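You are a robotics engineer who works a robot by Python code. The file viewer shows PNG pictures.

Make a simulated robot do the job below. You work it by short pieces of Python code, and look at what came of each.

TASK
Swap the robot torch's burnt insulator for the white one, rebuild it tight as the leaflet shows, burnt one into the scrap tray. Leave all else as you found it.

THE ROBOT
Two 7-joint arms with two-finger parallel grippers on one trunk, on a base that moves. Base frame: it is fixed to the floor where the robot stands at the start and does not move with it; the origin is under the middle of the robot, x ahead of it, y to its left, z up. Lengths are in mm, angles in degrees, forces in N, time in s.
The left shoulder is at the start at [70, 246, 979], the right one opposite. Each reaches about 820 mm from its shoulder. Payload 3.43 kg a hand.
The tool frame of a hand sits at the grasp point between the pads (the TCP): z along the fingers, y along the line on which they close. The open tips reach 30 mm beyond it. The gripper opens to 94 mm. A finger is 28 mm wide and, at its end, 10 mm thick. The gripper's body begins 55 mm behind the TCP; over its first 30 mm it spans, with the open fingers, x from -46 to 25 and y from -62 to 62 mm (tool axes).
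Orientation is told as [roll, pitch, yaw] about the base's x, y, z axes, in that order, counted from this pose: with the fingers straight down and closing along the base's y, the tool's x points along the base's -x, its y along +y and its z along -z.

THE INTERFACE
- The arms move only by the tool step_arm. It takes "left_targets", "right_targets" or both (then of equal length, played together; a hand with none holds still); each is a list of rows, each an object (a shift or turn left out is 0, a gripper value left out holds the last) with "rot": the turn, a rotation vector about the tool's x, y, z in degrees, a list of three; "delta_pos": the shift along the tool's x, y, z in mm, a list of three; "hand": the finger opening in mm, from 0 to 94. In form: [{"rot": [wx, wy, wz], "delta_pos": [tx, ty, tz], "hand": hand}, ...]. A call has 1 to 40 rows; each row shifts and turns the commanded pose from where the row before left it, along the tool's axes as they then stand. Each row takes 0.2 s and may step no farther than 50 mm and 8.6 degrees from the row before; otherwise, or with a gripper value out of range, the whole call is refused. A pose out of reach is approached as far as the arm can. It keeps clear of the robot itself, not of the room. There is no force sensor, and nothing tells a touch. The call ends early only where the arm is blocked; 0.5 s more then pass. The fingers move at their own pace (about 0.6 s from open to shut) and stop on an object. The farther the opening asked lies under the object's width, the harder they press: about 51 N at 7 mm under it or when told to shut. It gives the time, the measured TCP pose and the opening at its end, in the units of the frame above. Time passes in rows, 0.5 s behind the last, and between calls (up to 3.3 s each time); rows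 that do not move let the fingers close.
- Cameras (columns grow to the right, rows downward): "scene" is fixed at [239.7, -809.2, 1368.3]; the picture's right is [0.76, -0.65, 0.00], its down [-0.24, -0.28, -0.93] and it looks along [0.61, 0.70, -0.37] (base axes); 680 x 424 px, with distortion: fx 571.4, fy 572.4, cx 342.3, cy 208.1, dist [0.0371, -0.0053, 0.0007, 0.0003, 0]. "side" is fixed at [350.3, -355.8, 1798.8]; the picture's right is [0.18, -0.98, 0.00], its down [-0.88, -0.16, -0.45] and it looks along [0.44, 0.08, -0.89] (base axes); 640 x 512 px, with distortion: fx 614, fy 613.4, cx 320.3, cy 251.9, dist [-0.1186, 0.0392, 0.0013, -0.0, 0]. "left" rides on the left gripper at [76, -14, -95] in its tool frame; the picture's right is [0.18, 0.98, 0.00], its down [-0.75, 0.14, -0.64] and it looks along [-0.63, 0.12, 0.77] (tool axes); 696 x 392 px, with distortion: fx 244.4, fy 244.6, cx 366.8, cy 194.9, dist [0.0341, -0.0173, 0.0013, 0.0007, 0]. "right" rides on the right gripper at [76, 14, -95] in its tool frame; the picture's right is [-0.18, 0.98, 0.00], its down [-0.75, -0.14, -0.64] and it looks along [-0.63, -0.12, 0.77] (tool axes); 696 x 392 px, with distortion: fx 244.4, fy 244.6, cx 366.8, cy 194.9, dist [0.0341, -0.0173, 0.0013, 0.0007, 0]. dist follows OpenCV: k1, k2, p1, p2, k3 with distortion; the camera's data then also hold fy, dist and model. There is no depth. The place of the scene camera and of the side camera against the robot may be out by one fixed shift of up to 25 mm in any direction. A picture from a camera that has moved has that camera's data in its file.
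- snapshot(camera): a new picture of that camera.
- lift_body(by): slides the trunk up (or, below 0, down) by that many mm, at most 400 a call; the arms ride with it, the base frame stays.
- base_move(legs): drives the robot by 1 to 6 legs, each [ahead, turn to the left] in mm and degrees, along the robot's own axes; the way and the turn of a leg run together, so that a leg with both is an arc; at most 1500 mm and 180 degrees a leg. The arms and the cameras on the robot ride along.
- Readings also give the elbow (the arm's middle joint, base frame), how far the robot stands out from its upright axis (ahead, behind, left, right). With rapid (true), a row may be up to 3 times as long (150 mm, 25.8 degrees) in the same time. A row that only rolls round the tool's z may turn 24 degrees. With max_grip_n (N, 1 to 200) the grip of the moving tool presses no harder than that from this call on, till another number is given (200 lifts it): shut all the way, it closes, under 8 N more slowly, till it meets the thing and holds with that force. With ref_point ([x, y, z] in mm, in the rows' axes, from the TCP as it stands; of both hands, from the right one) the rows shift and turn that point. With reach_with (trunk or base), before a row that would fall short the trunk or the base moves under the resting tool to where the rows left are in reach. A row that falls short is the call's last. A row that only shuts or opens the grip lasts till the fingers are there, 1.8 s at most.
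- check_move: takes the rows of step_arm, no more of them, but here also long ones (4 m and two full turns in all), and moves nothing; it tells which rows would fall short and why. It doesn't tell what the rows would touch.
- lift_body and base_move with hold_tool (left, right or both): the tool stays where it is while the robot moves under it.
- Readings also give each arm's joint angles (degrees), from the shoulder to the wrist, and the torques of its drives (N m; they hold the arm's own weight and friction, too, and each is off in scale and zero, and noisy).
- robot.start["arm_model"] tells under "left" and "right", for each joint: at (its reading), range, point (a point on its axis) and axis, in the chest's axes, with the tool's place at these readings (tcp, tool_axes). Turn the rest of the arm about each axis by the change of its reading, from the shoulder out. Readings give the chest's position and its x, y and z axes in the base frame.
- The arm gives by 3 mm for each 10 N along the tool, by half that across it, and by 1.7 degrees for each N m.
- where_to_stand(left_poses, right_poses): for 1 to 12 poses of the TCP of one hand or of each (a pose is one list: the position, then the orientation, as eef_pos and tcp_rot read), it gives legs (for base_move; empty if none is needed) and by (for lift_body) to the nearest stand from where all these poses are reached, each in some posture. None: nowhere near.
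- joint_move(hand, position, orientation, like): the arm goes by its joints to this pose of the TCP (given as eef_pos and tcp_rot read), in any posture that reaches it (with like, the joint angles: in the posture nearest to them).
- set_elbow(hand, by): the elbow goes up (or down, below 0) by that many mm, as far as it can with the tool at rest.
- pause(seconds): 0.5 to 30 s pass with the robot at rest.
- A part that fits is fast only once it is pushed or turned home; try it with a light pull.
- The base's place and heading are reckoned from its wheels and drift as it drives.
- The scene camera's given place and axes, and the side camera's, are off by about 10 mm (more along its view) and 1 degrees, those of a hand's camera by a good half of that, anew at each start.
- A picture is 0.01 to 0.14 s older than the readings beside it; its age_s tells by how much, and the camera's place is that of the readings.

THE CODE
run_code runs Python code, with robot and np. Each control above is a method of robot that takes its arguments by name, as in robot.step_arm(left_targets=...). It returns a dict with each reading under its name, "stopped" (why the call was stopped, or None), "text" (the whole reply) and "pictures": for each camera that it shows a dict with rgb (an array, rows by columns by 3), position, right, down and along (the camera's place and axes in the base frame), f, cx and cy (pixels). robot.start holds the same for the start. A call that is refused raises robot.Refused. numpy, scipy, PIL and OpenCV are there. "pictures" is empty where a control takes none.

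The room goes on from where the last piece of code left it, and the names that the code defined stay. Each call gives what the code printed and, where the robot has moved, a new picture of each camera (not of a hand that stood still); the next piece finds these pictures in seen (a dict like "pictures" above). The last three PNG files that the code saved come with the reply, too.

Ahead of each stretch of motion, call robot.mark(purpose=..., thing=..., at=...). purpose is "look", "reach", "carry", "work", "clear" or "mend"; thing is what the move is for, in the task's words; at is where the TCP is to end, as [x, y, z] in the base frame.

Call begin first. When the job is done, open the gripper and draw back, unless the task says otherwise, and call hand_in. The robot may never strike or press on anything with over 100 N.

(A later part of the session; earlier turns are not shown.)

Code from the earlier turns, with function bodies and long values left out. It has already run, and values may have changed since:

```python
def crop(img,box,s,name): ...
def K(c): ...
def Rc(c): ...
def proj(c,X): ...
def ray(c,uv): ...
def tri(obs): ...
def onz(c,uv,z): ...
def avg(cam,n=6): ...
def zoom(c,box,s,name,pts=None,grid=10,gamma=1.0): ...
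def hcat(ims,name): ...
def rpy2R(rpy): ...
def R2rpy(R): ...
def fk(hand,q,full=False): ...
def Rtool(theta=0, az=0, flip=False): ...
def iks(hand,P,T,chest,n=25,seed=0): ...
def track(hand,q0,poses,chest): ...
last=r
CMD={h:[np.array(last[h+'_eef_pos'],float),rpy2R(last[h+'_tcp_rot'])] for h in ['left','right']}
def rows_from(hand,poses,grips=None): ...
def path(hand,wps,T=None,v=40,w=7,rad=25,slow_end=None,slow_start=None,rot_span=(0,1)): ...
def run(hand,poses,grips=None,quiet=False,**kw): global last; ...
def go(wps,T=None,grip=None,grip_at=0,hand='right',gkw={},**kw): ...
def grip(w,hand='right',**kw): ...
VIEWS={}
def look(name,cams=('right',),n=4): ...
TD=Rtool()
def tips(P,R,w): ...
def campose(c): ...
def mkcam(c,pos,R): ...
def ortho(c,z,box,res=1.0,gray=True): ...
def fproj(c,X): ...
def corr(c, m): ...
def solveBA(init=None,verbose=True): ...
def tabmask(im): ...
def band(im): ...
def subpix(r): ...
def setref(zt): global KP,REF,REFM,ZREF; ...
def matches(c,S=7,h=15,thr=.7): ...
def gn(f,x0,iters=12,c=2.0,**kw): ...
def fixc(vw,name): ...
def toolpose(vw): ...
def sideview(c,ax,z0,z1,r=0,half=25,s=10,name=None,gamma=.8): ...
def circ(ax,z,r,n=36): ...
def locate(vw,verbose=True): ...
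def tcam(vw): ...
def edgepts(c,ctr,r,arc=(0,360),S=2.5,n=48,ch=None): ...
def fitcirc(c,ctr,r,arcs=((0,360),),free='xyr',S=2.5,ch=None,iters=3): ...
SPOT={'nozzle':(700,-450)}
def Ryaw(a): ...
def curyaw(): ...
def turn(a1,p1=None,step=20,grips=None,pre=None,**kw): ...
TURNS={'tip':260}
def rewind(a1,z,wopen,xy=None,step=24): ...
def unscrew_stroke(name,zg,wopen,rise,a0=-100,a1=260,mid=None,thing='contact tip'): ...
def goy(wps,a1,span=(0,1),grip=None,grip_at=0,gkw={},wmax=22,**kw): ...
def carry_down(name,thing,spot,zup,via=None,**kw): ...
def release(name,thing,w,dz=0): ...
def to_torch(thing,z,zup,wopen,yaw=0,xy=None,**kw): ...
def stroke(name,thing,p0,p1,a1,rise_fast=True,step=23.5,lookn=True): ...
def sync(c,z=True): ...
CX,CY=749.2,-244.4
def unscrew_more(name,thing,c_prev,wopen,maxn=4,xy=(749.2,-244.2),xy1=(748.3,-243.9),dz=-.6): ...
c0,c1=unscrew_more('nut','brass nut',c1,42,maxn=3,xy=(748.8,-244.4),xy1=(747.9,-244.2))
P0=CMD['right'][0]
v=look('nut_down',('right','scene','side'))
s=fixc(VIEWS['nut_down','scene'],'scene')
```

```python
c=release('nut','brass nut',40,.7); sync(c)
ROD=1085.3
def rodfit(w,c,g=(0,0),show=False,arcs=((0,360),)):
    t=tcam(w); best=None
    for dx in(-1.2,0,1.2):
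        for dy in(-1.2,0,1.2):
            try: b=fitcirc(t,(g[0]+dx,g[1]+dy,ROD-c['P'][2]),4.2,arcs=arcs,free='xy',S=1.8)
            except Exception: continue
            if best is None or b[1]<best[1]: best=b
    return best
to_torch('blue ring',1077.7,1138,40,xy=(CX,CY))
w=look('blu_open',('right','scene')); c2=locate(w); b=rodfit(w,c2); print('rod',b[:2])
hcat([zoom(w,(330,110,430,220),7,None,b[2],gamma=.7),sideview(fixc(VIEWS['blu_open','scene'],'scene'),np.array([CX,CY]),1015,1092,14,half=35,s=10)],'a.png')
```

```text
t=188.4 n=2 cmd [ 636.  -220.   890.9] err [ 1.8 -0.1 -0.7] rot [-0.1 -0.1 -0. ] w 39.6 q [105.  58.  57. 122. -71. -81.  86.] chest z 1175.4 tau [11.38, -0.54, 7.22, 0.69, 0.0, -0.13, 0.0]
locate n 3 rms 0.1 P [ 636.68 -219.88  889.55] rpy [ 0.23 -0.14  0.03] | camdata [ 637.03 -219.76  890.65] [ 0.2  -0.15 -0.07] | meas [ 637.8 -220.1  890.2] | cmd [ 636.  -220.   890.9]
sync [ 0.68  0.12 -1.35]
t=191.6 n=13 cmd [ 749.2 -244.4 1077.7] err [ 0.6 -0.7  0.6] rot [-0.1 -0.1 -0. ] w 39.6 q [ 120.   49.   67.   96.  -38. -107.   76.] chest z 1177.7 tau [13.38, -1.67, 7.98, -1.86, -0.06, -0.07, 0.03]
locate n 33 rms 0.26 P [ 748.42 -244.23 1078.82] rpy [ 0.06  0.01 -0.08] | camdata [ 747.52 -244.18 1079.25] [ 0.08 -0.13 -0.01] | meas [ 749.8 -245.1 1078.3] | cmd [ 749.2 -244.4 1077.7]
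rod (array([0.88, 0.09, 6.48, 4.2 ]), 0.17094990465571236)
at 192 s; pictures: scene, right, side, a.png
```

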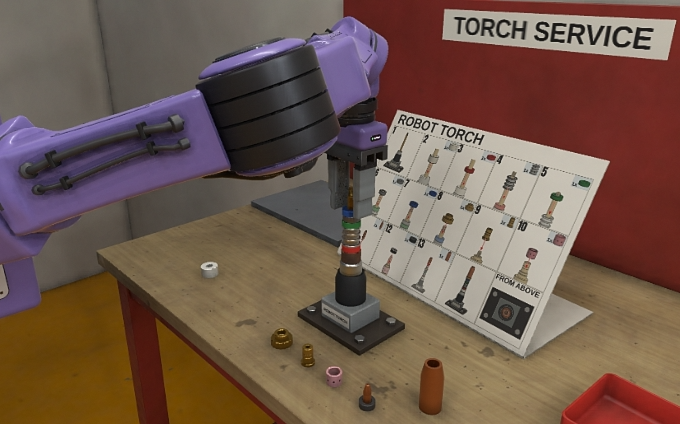

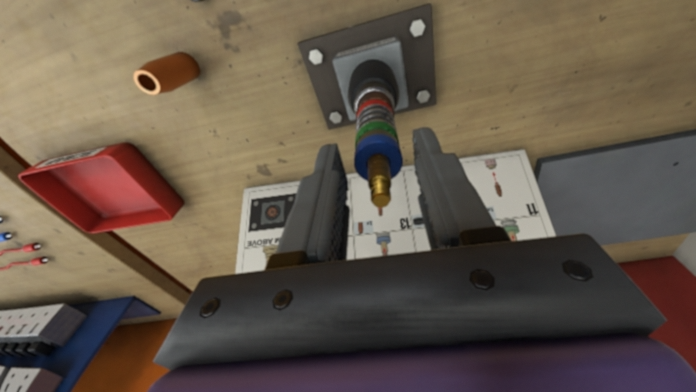

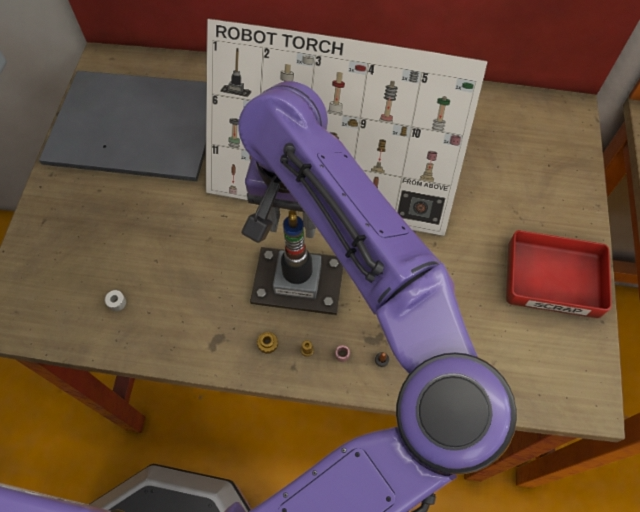

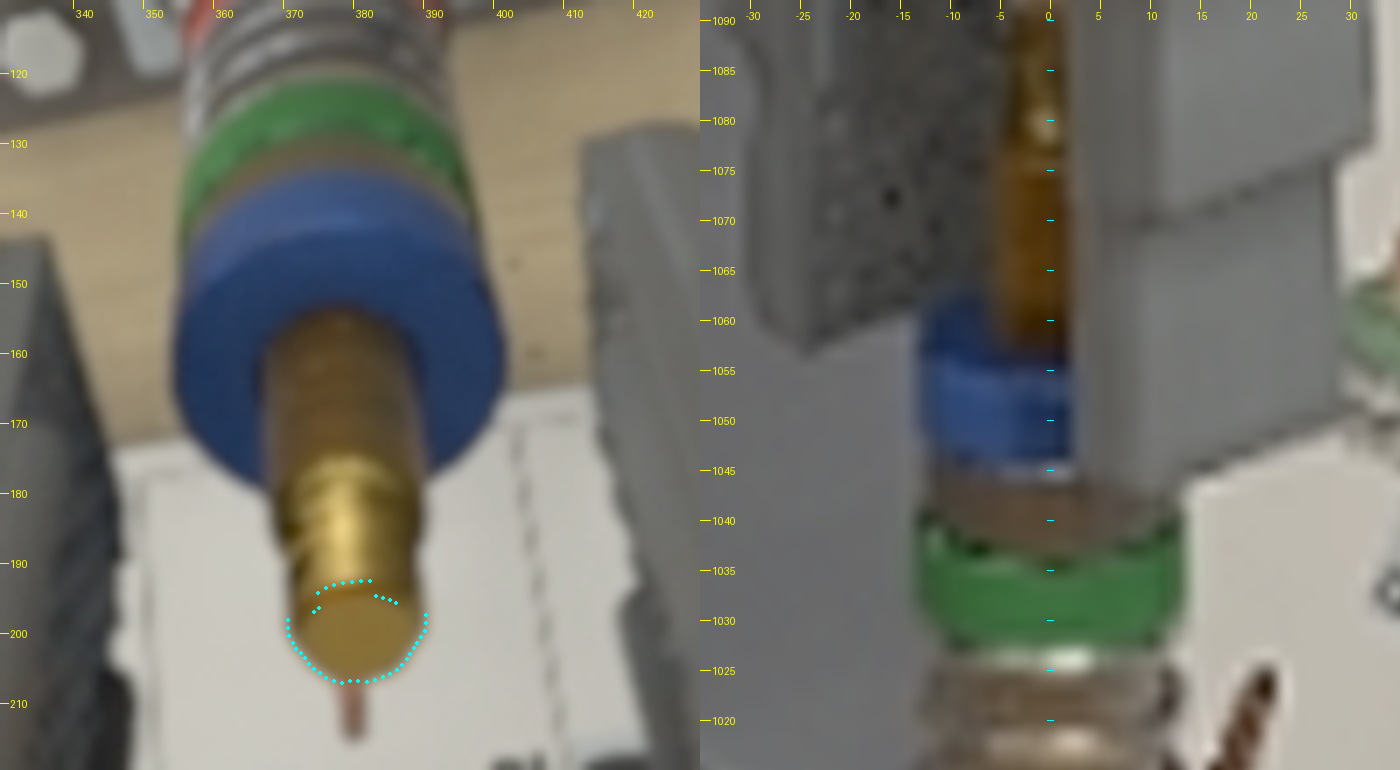

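```python
def take_ring(name,thing,w,c,b,ztcp,wmid,F=25):
    """centre on the rod from the fit, go to the grip height and close"""
    CMD['right'][0]=np.array([CX-b[0][0],CY-b[0][1],c['P'][2]])
    p=np.array([CX,CY,ztcp]); run('right',[(p,TD)]*2,[wmid,0],max_grip_n=F)
    v=look(name+'_grip',('right','scene')); c=locate(v); print('rod',rodfit(v,c)[:2]); return c
c=take_ring('blu','blue ring',w,c2,b,1077.0,34)
GZ={'blu':c['P'][2]-1045.2}; print(GZ)
c1=carry_down('blu','blue ring',(636,-160,859.4+GZ['blu']),1140,slow_start=(42,11))
s=fixc(VIEWS['blu_down','scene'],'scene')
hcat([zoom(c,(330,110,430,220),7,None,gamma=.7),zoom(c1,(330,110,430,220),7,None,gamma=.7),sideview(s,np.array([CX,CY]),1015,1092,13,s=10)],'a.png')
```

```text
t=192.6 n=2 cmd [ 749.2 -244.4 1077. ] err [1.4 0.9 0.5] rot [-0.1 -0.1 -0. ] w 26.7 q [ 119.   49.   67.   96.  -38. -106.   76.] chest z 1177.7 tau [14.13, -2.53, 7.93, -2.31, 0.07, -0.21, -0.04]
locate n 31 rms 0.13 P [ 749.65 -244.03 1076.85] rpy [ 0.08  0.02 -0.1 ] | camdata [ 749.07 -244.09 1077.36] [ 0.09 -0.06 -0.1 ] | meas [ 750.6 -243.5 1077.5] | cmd [ 749.2 -244.4 1077. ]
rod (array([-0.25, -0.11,  8.45,  4.2 ]), 0.17762664287015364)
{'blu': np.float64(31.651613834610544)}
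t=196.3 n=16 cmd [ 636.   -160.    891.05] err [0.2  0.9  2.25] rot [-0.1 -0.2 -0. ] w 26.7 q [105.  46.  58. 120. -69. -79.  94.] chest z 1175.9 tau [10.03, -1.06, 5.84, 0.1, 0.07, 0.04, -0.02]
locate n 13 rms 0.38 P [ 635.63 -159.    891.62] rpy [ 0.07  0.01 -0.06] | camdata [ 634.62 -159.52  892.04] [ 0.1  -0.12  0.08] | meas [ 636.2 -159.1  893.3] | cmd [ 636.   -160.    891.05]
at 196 s; pictures: scene, right, side, a.png
```

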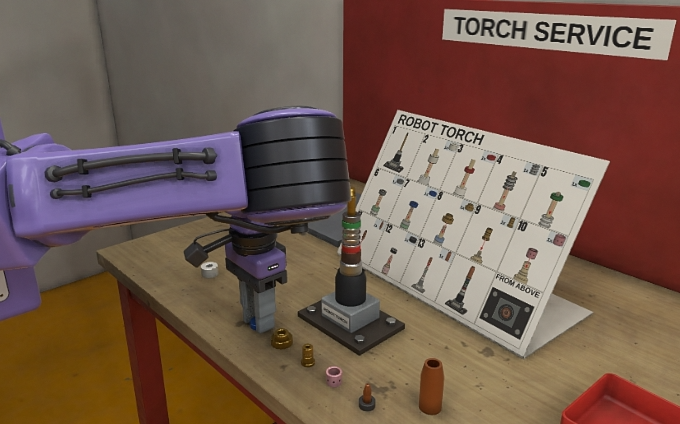

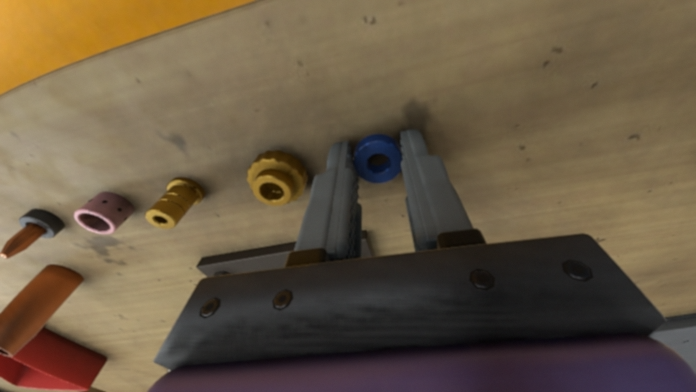

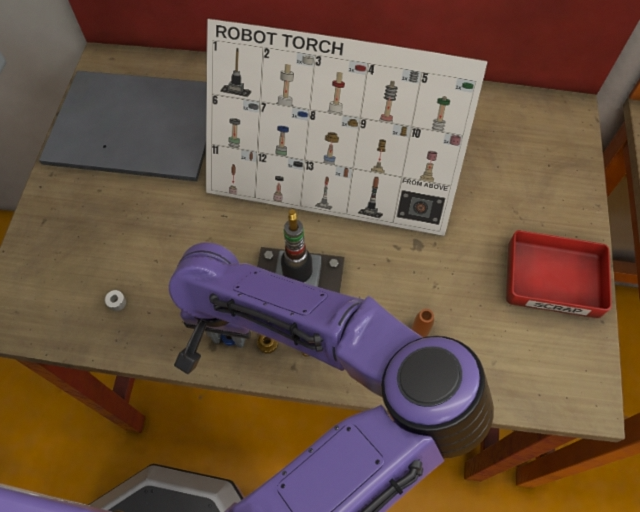

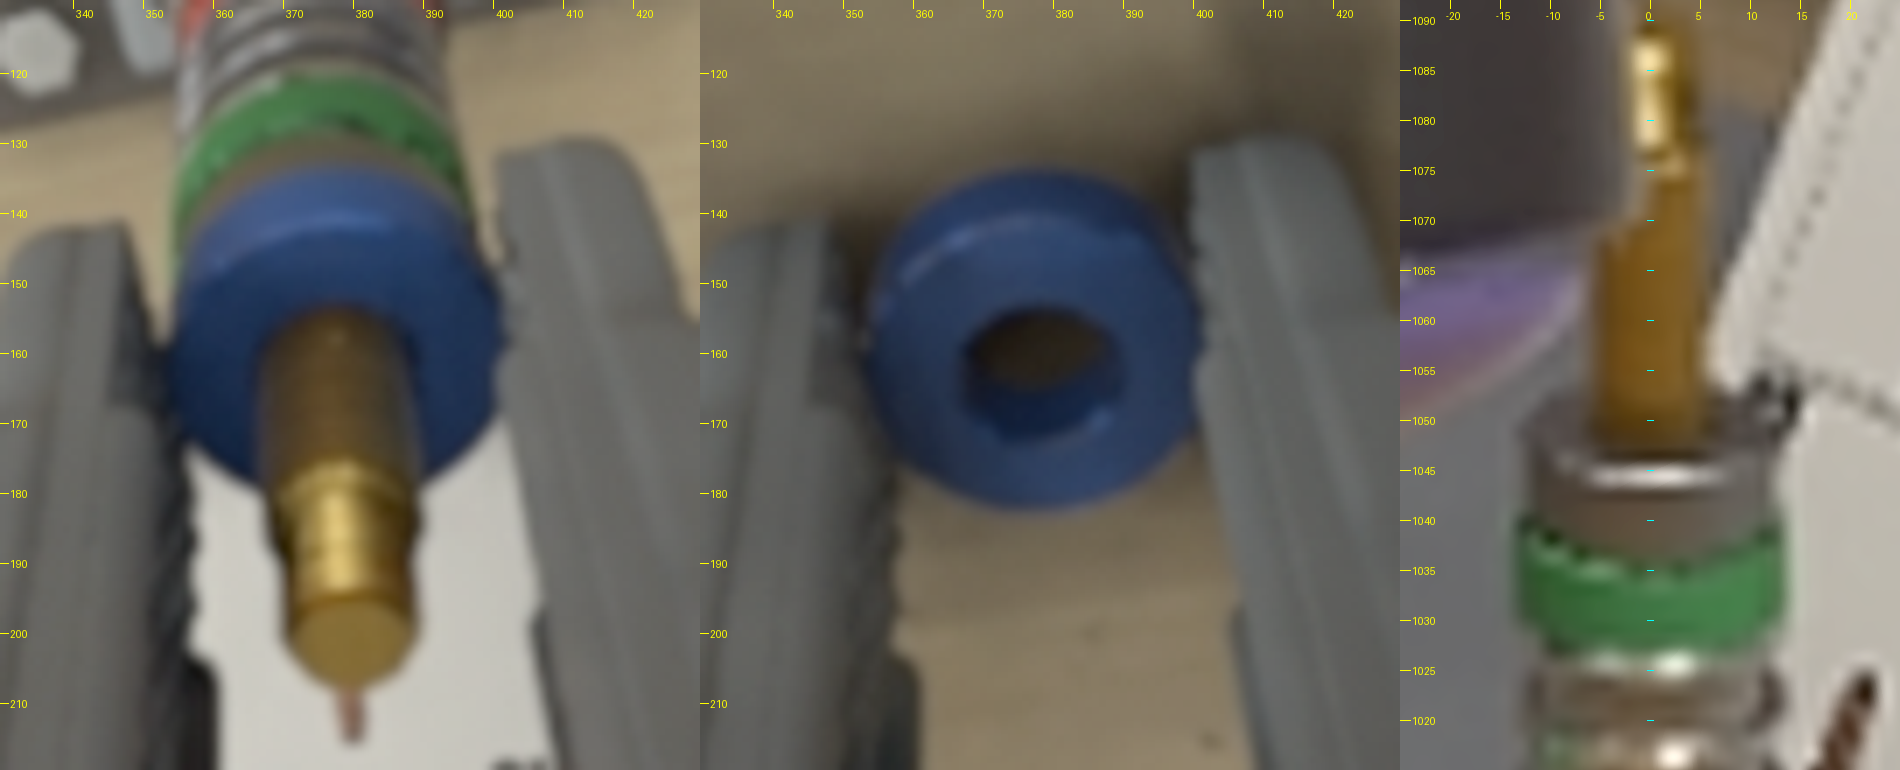

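```python
def sync2(c):
    """blend the picture fix with the readings (the close table view is weak in height)"""
    cam=toolpose(c0v(c))[0] if False else None
    P=c['P'].copy(); P[2]=.5*P[2]+.5*(last['right_eef_pos'][2]-.4); print('sync',P-CMD['right'][0]); CMD['right'][0]=P
c=release('blu','blue ring',37,.8); sync2(c)
to_torch('grey ring',1068,1138,38,xy=(CX,CY))
w=look('gry_open',('right','scene')); c2=locate(w); b=rodfit(w,c2); print('rod',b[:2])
hcat([zoom(c,(330,110,430,220),7,None,gamma=.7),zoom(w,(330,110,430,230),7,None,b[2],gamma=.7)],'a.png')
```

```text
t=197.1 n=2 cmd [ 636.   -160.    891.85] err [ 1.6   0.8  -0.35] rot [-0.1 -0.1 -0. ] w 36.9 q [105.  46.  58. 120. -70. -79.  94.] chest z 1175.7 tau [12.27, -0.27, 7.38, -0.17, 0.02, -0.12, -0.05]
locate n 13 rms 0.29 P [ 635.73 -159.15  890.42] rpy [ 0.12  0.03 -0.03] | camdata [ 635.51 -158.02  890.24] [ 0.12 -0.13 -0.02] | meas [ 637.6 -159.2  891.5] | cmd [ 636.   -160.    891.85]
sync [-0.27  0.85 -1.09]
t=200.6 n=14 cmd [ 749.2 -244.4 1068. ] err [-0.2 -0.3  1. ] rot [-0.2 -0.1 -0. ] w 37.7 q [ 119.   49.   66.   96.  -39. -105.   76.] chest z 1177.1 tau [13.39, -1.63, 8.11, -1.87, -0.05, -0.08, -0.03]
locate n 31 rms 0.13 P [ 748.56 -244.54 1067.97] rpy [ 0.02 -0.   -0.11] | camdata [ 747.67 -244.64 1068.83] [ 0.08 -0.11 -0.06] | meas [ 749.  -244.7 1069. ] | cmd [ 749.2 -244.4 1068. ]
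rod (array([ 0.69,  0.25, 17.33,  4.2 ]), 0.15435682020778874)
at 201 s; pictures: scene, right, side, a.png
```

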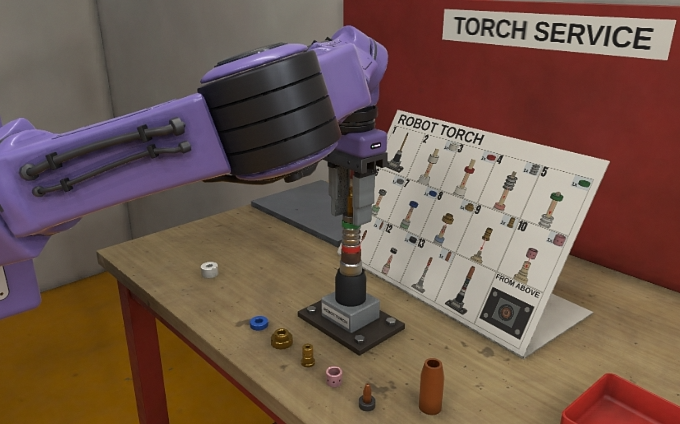

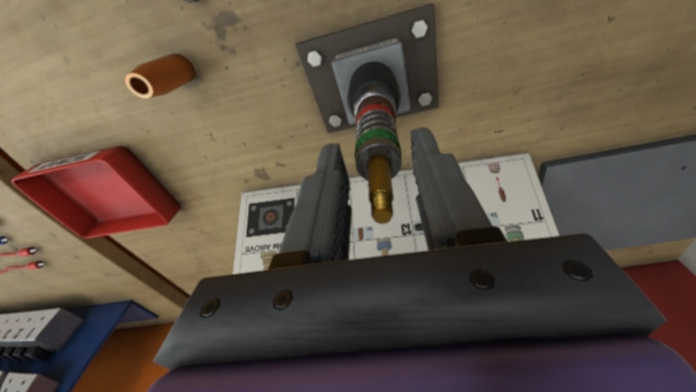

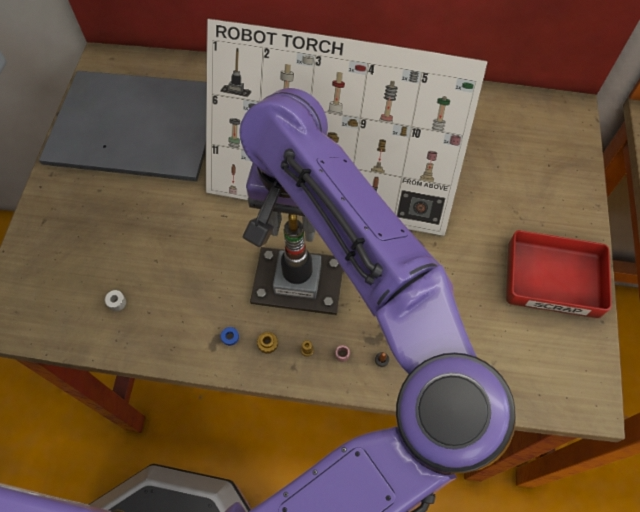

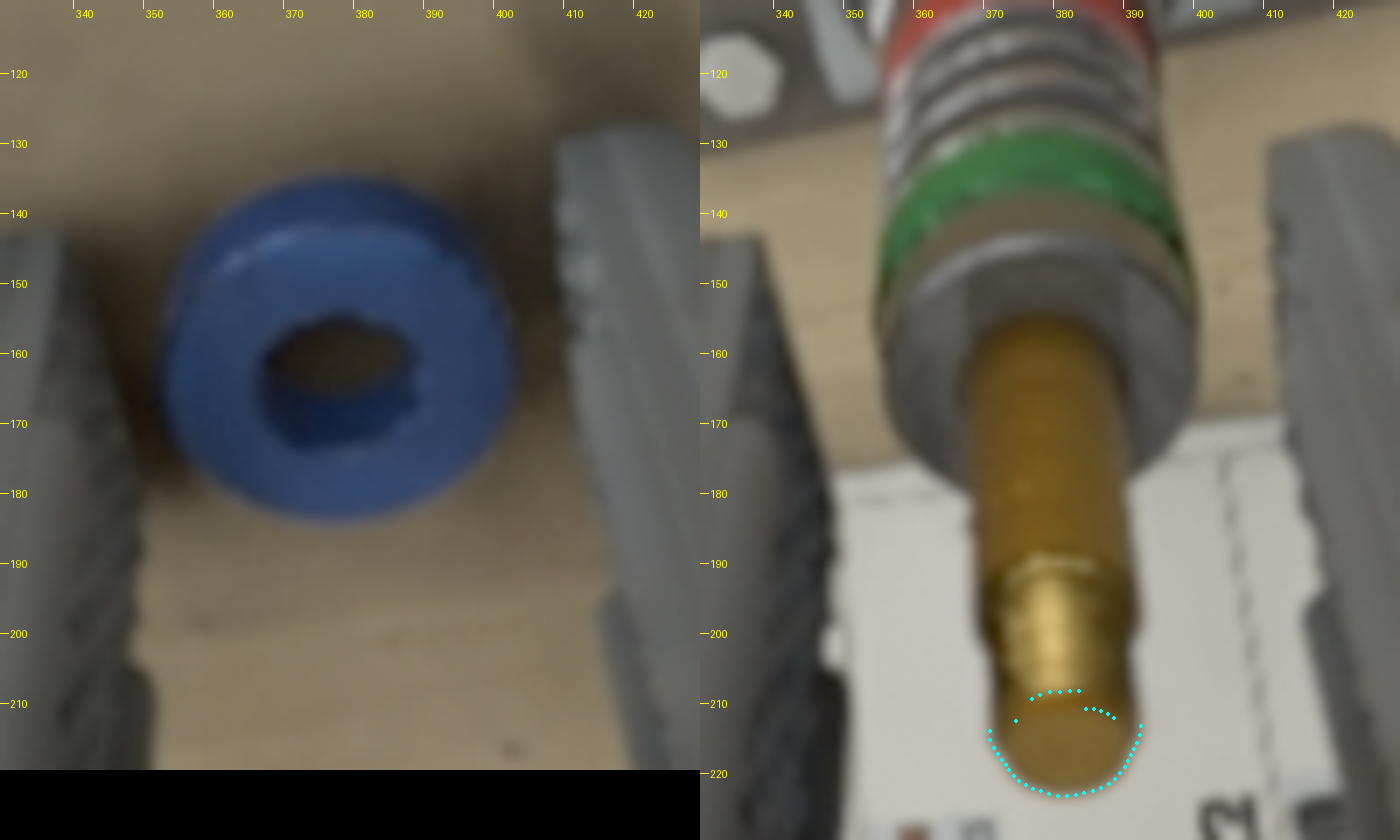

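```python
c=take_ring('gry','grey ring',w,c2,b,1068.2,32)
GZ['gry']=c['P'][2]-1036.1; print(GZ)
c1=carry_down('gry','grey ring',(636,-100,859.7+GZ['gry']),1140,slow_start=(50,12))
s=fixc(VIEWS['gry_down','scene'],'scene')
hcat([zoom(c,(330,110,430,220),7,None,gamma=.7),zoom(c1,(330,110,430,220),7,None,gamma=.7),sideview(s,np.array([CX,CY]),1015,1092,13,s=10)],'a.png')
```

```text
t=201.8 n=2 cmd [ 749.2 -244.4 1068.2] err [2.  0.3 0.2] rot [-0.2 -0.1 -0.1] w 25.0 q [ 119.   49.   66.   96.  -39. -105.   76.] chest z 1177.1 tau [13.45, -2.45, 8.06, -2.39, 0.04, -0.08, -0.04]
locate n 31 rms 0.15 P [ 750.12 -244.02 1068.29] rpy [ 0.04  0.01 -0.12] | camdata [ 749.18 -244.82 1067.86] [-0.01 -0.12 -0.07] | meas [ 751.2 -244.1 1068.4] | cmd [ 749.2 -244.4 1068.2]
rod (array([-0.47,  0.13, 17.01,  4.2 ]), 0.13123196938980852)
{'blu': np.float64(31.651613834610544), 'gry': np.float64(32.18976116835188)}
t=205.7 n=17 cmd [ 636.   -100.    891.89] err [ 2.2  -2.2   0.81] rot [-0.2 -0.1 -0. ] w 25.0 q [105.  34.  59. 115. -66. -76.  99.] chest z 1175.4 tau [12.74, 0.69, 7.06, -0.06, -0.06, -0.03, 0.0]
locate n 14 rms 0.39 P [ 637.94 -100.77  892.22] rpy [ 0.02 -0.02 -0.09] | camdata [637.15 -99.35 892.79] [ 0.14 -0.1  -0.06] | meas [ 638.2 -102.2  892.7] | cmd [ 636.   -100.    891.89]
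at 206 s; pictures: scene, right, side, a.png
```

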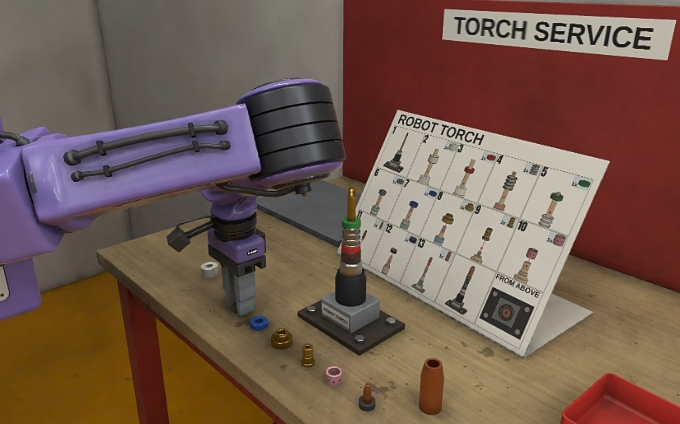

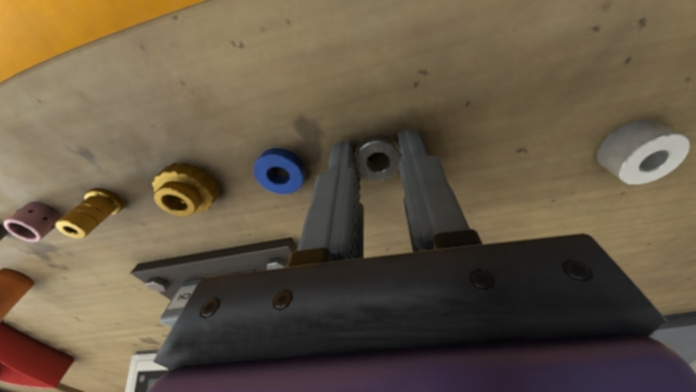

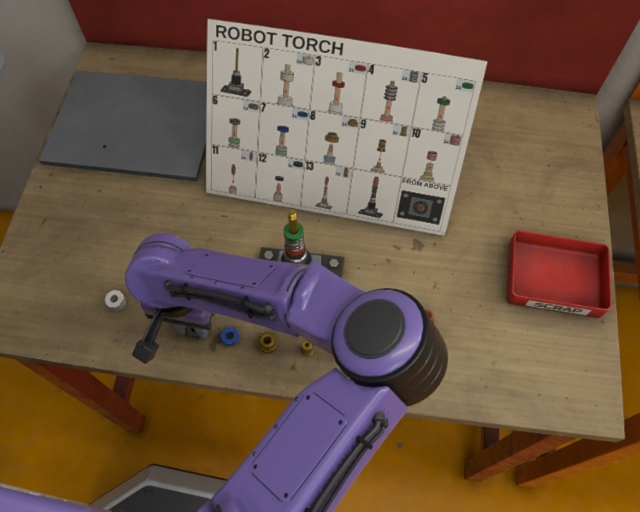

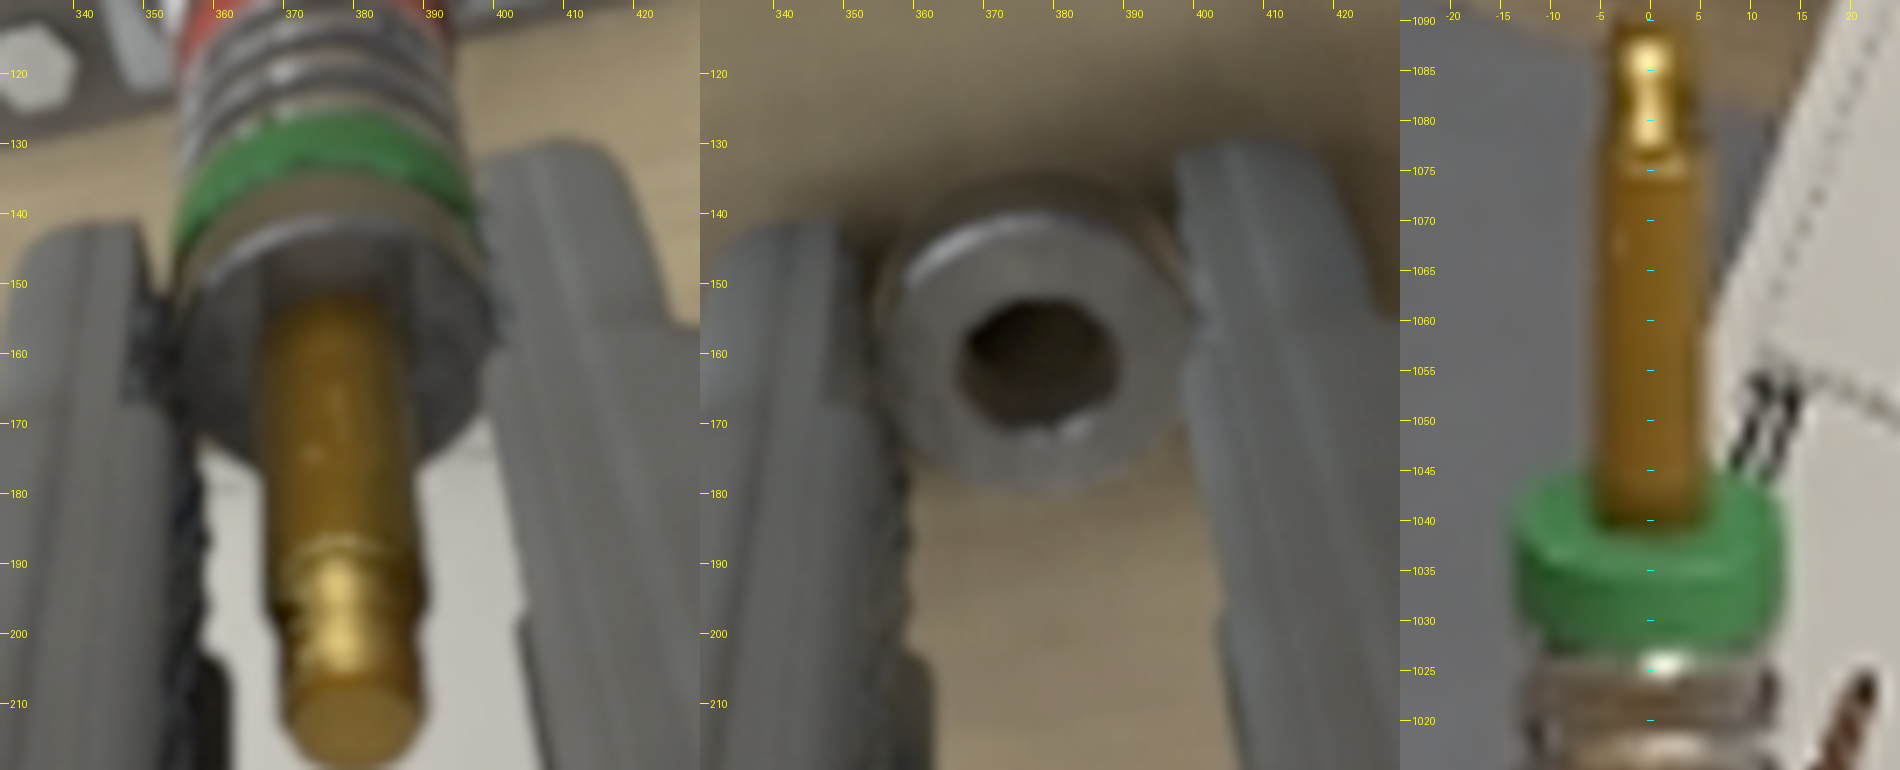

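```python
c=release('gry','grey ring',36,0); sync2(c)
to_torch('green ring',1059,1138,40,xy=(CX,CY))
w=look('grn_open',('right','scene')); c2=locate(w); b=rodfit(w,c2); print('rod',b[:2])
hcat([zoom(c,(330,110,430,220),7,None,gamma=.7),zoom(w,(330,110,430,245),7,None,b[2],gamma=.7)],'a.png')
```

```text
t=206.5 n=2 cmd [ 636.   -100.    891.89] err [ 2.2  -2.2   0.71] rot [-0.2 -0.1 -0. ] w 36.2 q [105.  34.  59. 115. -67. -76.  99.] chest z 1175.4 tau [13.11, 0.26, 7.38, -0.29, 0.02, -0.14, -0.01]
locate n 13 rms 0.33 P [ 637.88 -100.93  891.89] rpy [ 0.08 -0.08 -0.07] | camdata [637.06 -99.46 892.61] [ 0.14 -0.11 -0.07] | meas [ 638.2 -102.2  892.6] | cmd [ 636.   -100.    891.89]
sync [ 1.88 -0.93  0.15]
t=209.9 n=14 cmd [ 749.2 -244.4 1059. ] err [1.1 0.8 0.9] rot [-0.1 -0.2 -0. ] w 40.3 q [ 119.   49.   65.   96.  -40. -103.   75.] chest z 1177.7 tau [13.47, -1.6, 8.01, -1.77, -0.06, -0.06, -0.03]
locate n 31 rms 0.39 P [ 749.93 -243.06 1060.02] rpy [ 0.12 -0.16 -0.11] | camdata [ 749.07 -243.86 1058.96] [ 0.11 -0.22  0.05] | meas [ 750.3 -243.6 1059.9] | cmd [ 749.2 -244.4 1059. ]
rod (array([-0.59, -0.71, 25.28,  4.2 ]), 0.21332018837797365)
at 210 s; pictures: scene, right, side, a.png
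```

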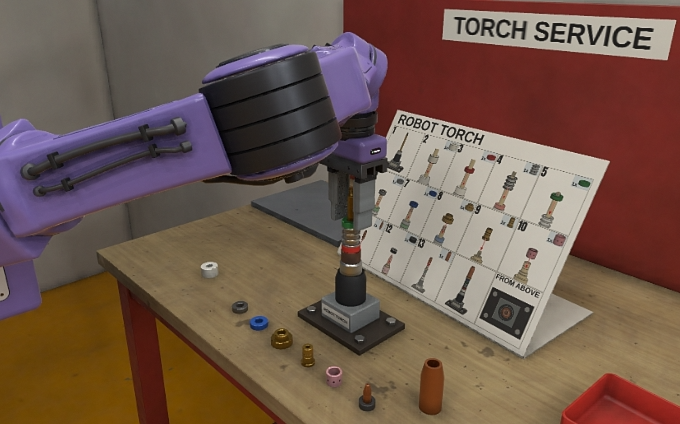

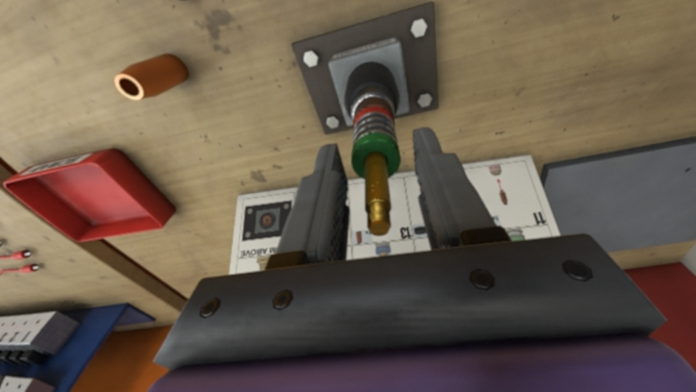

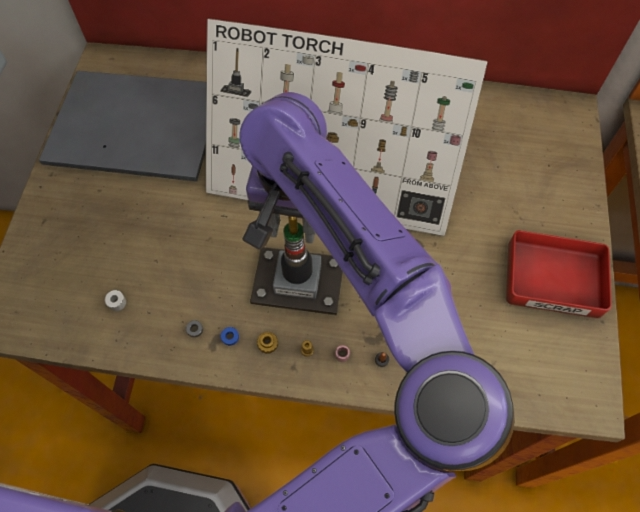

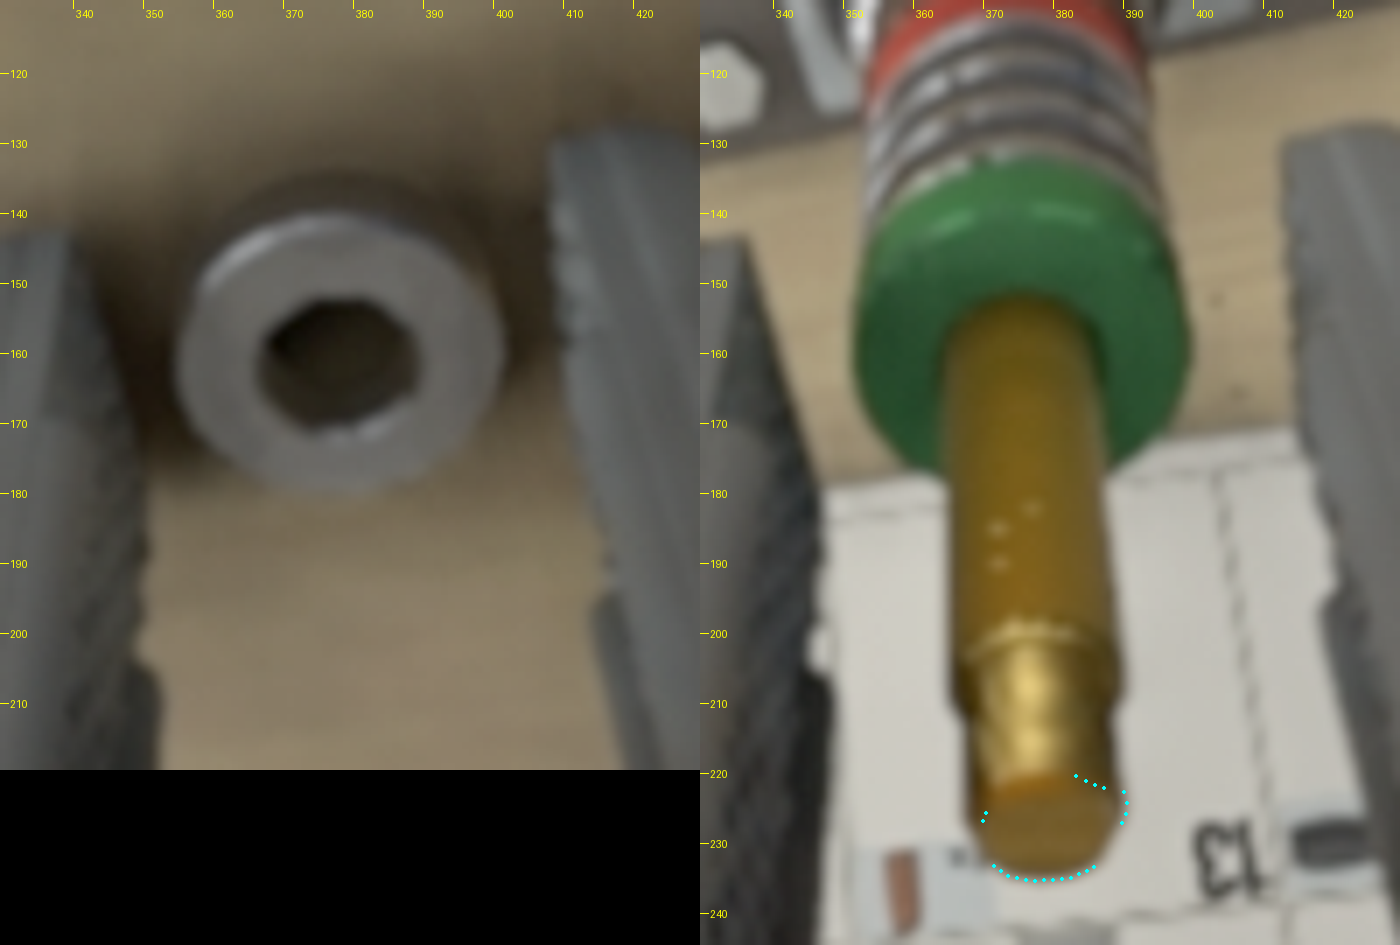

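```python
b=(np.array([-.7,-1.3]),)
c=take_ring('grn','green ring',w,c2,b,1059.0,34)
GZ['grn']=c['P'][2]-1027.0; print(GZ)
c1=carry_down('grn','green ring',(700,-385,859.7+GZ['grn']),1140,slow_start=(58,13))
hcat([zoom(c,(330,110,430,220),7,None,gamma=.7),zoom(c1,(330,110,430,220),7,None,gamma=.7)],'a.png')
```

```text
t=210.9 n=2 cmd [ 749.2 -244.4 1059. ] err [ 0.9 -1.  -0.3] rot [-0.1 -0.2 -0. ] w 26.8 q [ 119.   49.   65.   97.  -40. -103.   75.] chest z 1177.7 tau [14.04, -1.65, 7.91, -1.7, -0.06, -0.1, -0.01]
locate n 30 rms 0.14 P [ 748.87 -244.25 1057.73] rpy [ 0.15 -0.08 -0.09] | camdata [ 749.43 -245.12 1057.8 ] [ 0.22 -0.27 -0.06] | meas [ 750.1 -245.4 1058.7] | cmd [ 749.2 -244.4 1059. ]
rod (array([ 0.8 ,  0.02, 27.57,  4.2 ]), 0.18121191352555857)
{'blu': np.float64(31.651613834610544), 'gry': np.float64(32.18976116835188), 'grn': np.float64(30.72835559014743)}
t=214.9 n=17 cmd [ 700.   -385.    890.43] err [-0.6  -1.9   0.87] rot [-0.1 -0.   0.1] w 26.8 q [106.  71.  56. 102. -65. -83.  53.] chest z 1177.8 tau [9.75, -2.9, 6.82, -0.14, 0.17, -0.2, 0.03]
locate n 2 rms None P [ 698.24 -387.71  890.52] rpy [ 0.13  0.04 -0.02] | camdata [ 698.24 -387.71  890.52] [ 0.13  0.04 -0.02] | meas [ 699.4 -386.9  891.3] | cmd [ 700.   -385.    890.43]
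at 215 s; pictures: scene, right, side, a.png
```

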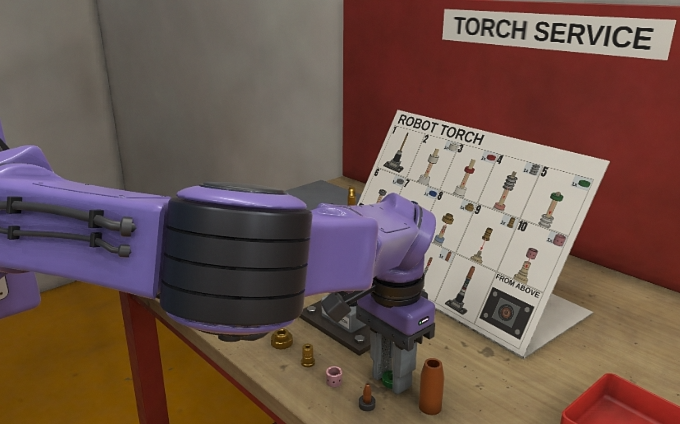

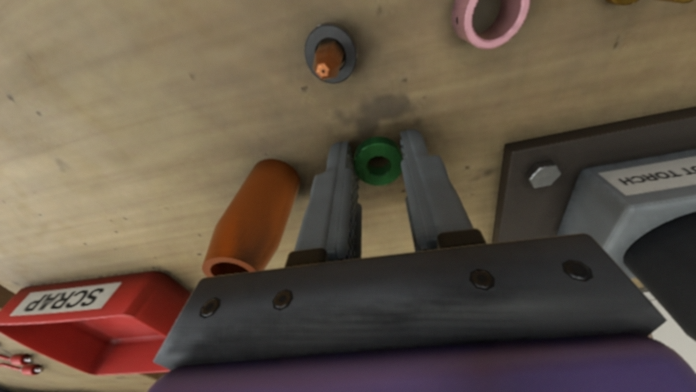

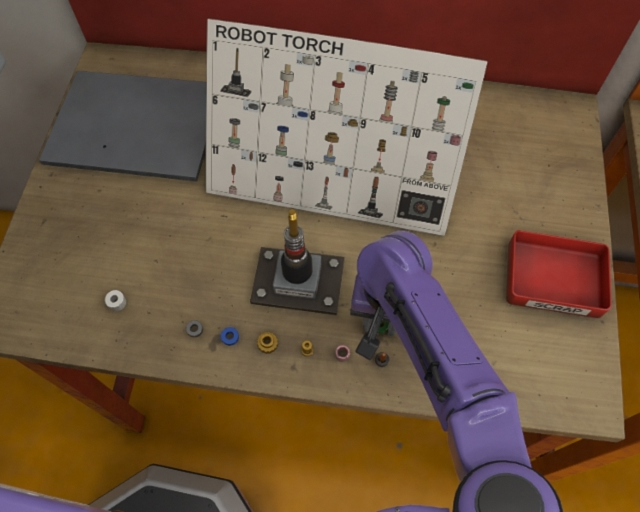

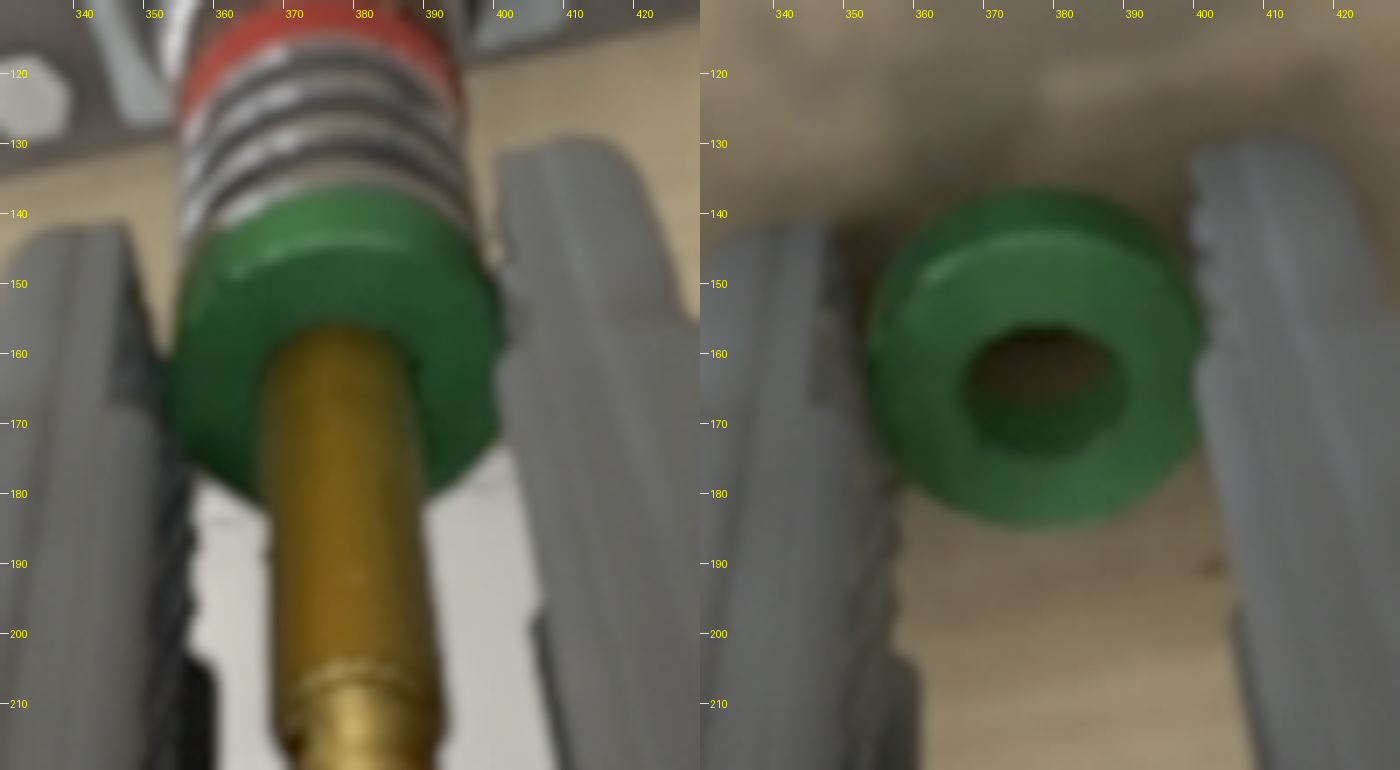

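```python
c=release('grn','green ring',37,.3)
to_torch('spring',1039,1138,40,xy=(CX,CY),slow_end=(25,14),grip_at=.5,slow_start=(45,18))
w=look('spr_open',('right','scene')); c2=locate(w); t=tcam(w)
b=fitcirc(t,(0,0,1027-c2['P'][2]),13.3,arcs=((60,300),),free='xyr'); print(b[:2])
pp=fproj(t,np.r_[circ((0,0),1027-c2['P'][2],13.3),circ((0,0),1072-c2['P'][2],5.65,24),circ((0,0),1027-c2['P'][2],5.65,24)])
hcat([zoom(c,(330,110,430,220),7,None,gamma=.7),zoom(w,(330,110,430,260),7,None,pp,gamma=.7),zoom(VIEWS['spr_open','scene'],(320,170,385,270),10,None)],'a.png')
```

```text
t=215.7 n=2 cmd [ 700.   -385.    890.73] err [ 0.8  -1.   -0.73] rot [-0.1 -0.   0.1] w 36.8 q [106.  71.  56. 102. -65. -83.  53.] chest z 1177.7 tau [11.41, -2.05, 8.1, 0.14, 0.06, -0.24, 0.04]
locate n 2 rms None P [ 697.81 -386.94  890.07] rpy [0.1  0.01 0.07] | camdata [ 697.81 -386.94  890.07] [0.1  0.01 0.07] | meas [ 700.8 -386.   890. ] | cmd [ 700.   -385.    890.73]
t=219.3 n=15 cmd [ 749.2 -244.4 1039. ] err [ 1.  -0.6 -1. ] rot [-0.1  0.   0. ] w 39.6 q [ 116.   50.   66.   97.  -43. -101.   74.] chest z 1177.5 tau [13.5, -1.49, 8.15, -1.49, -0.06, -0.06, -0.05]
locate n 25 rms 0.11 P [ 748.73 -245.48 1037.94] rpy [ 0.06  0.05 -0.1 ] | camdata [ 748.55 -245.49 1036.26] [ 0.05  0.02 -0.05] | meas [ 750.2 -245.  1038. ] | cmd [ 749.2 -244.4 1039. ]
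(array([ -0.81,   0.03, -10.94,  12.29]), 0.30076139716947115)
at 219 s; pictures: scene, right, side
```

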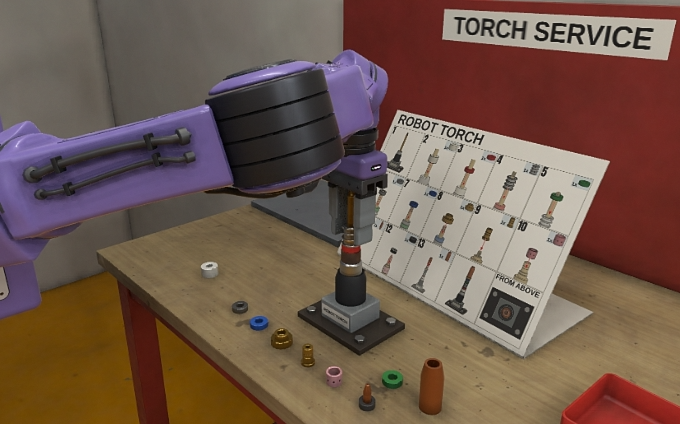

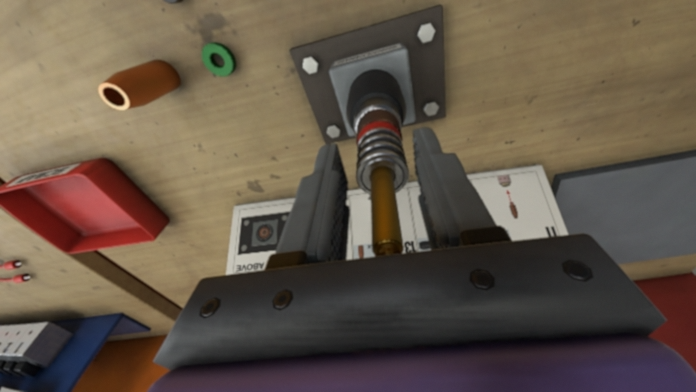

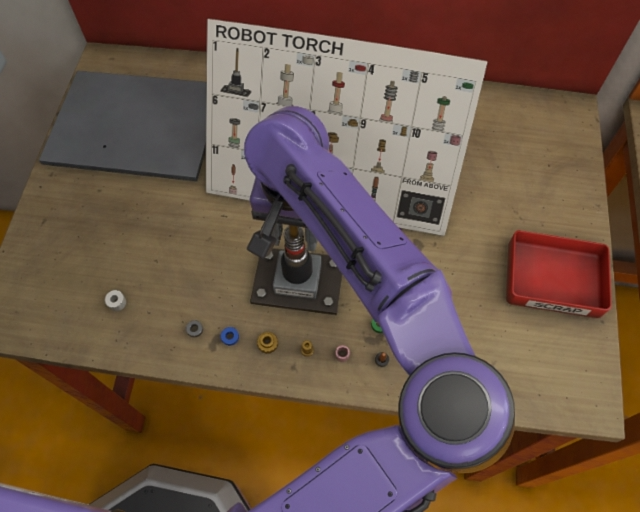

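```python
hcat([zoom(c,(330,110,430,220),6,None,gamma=.7),zoom(w,(330,110,430,260),6,None,pp,gamma=.7),zoom(VIEWS['spr_open','scene'],(320,170,385,270),9,None)],'spr.png')
```

```text
at 219 s; pictures: spr.png
```

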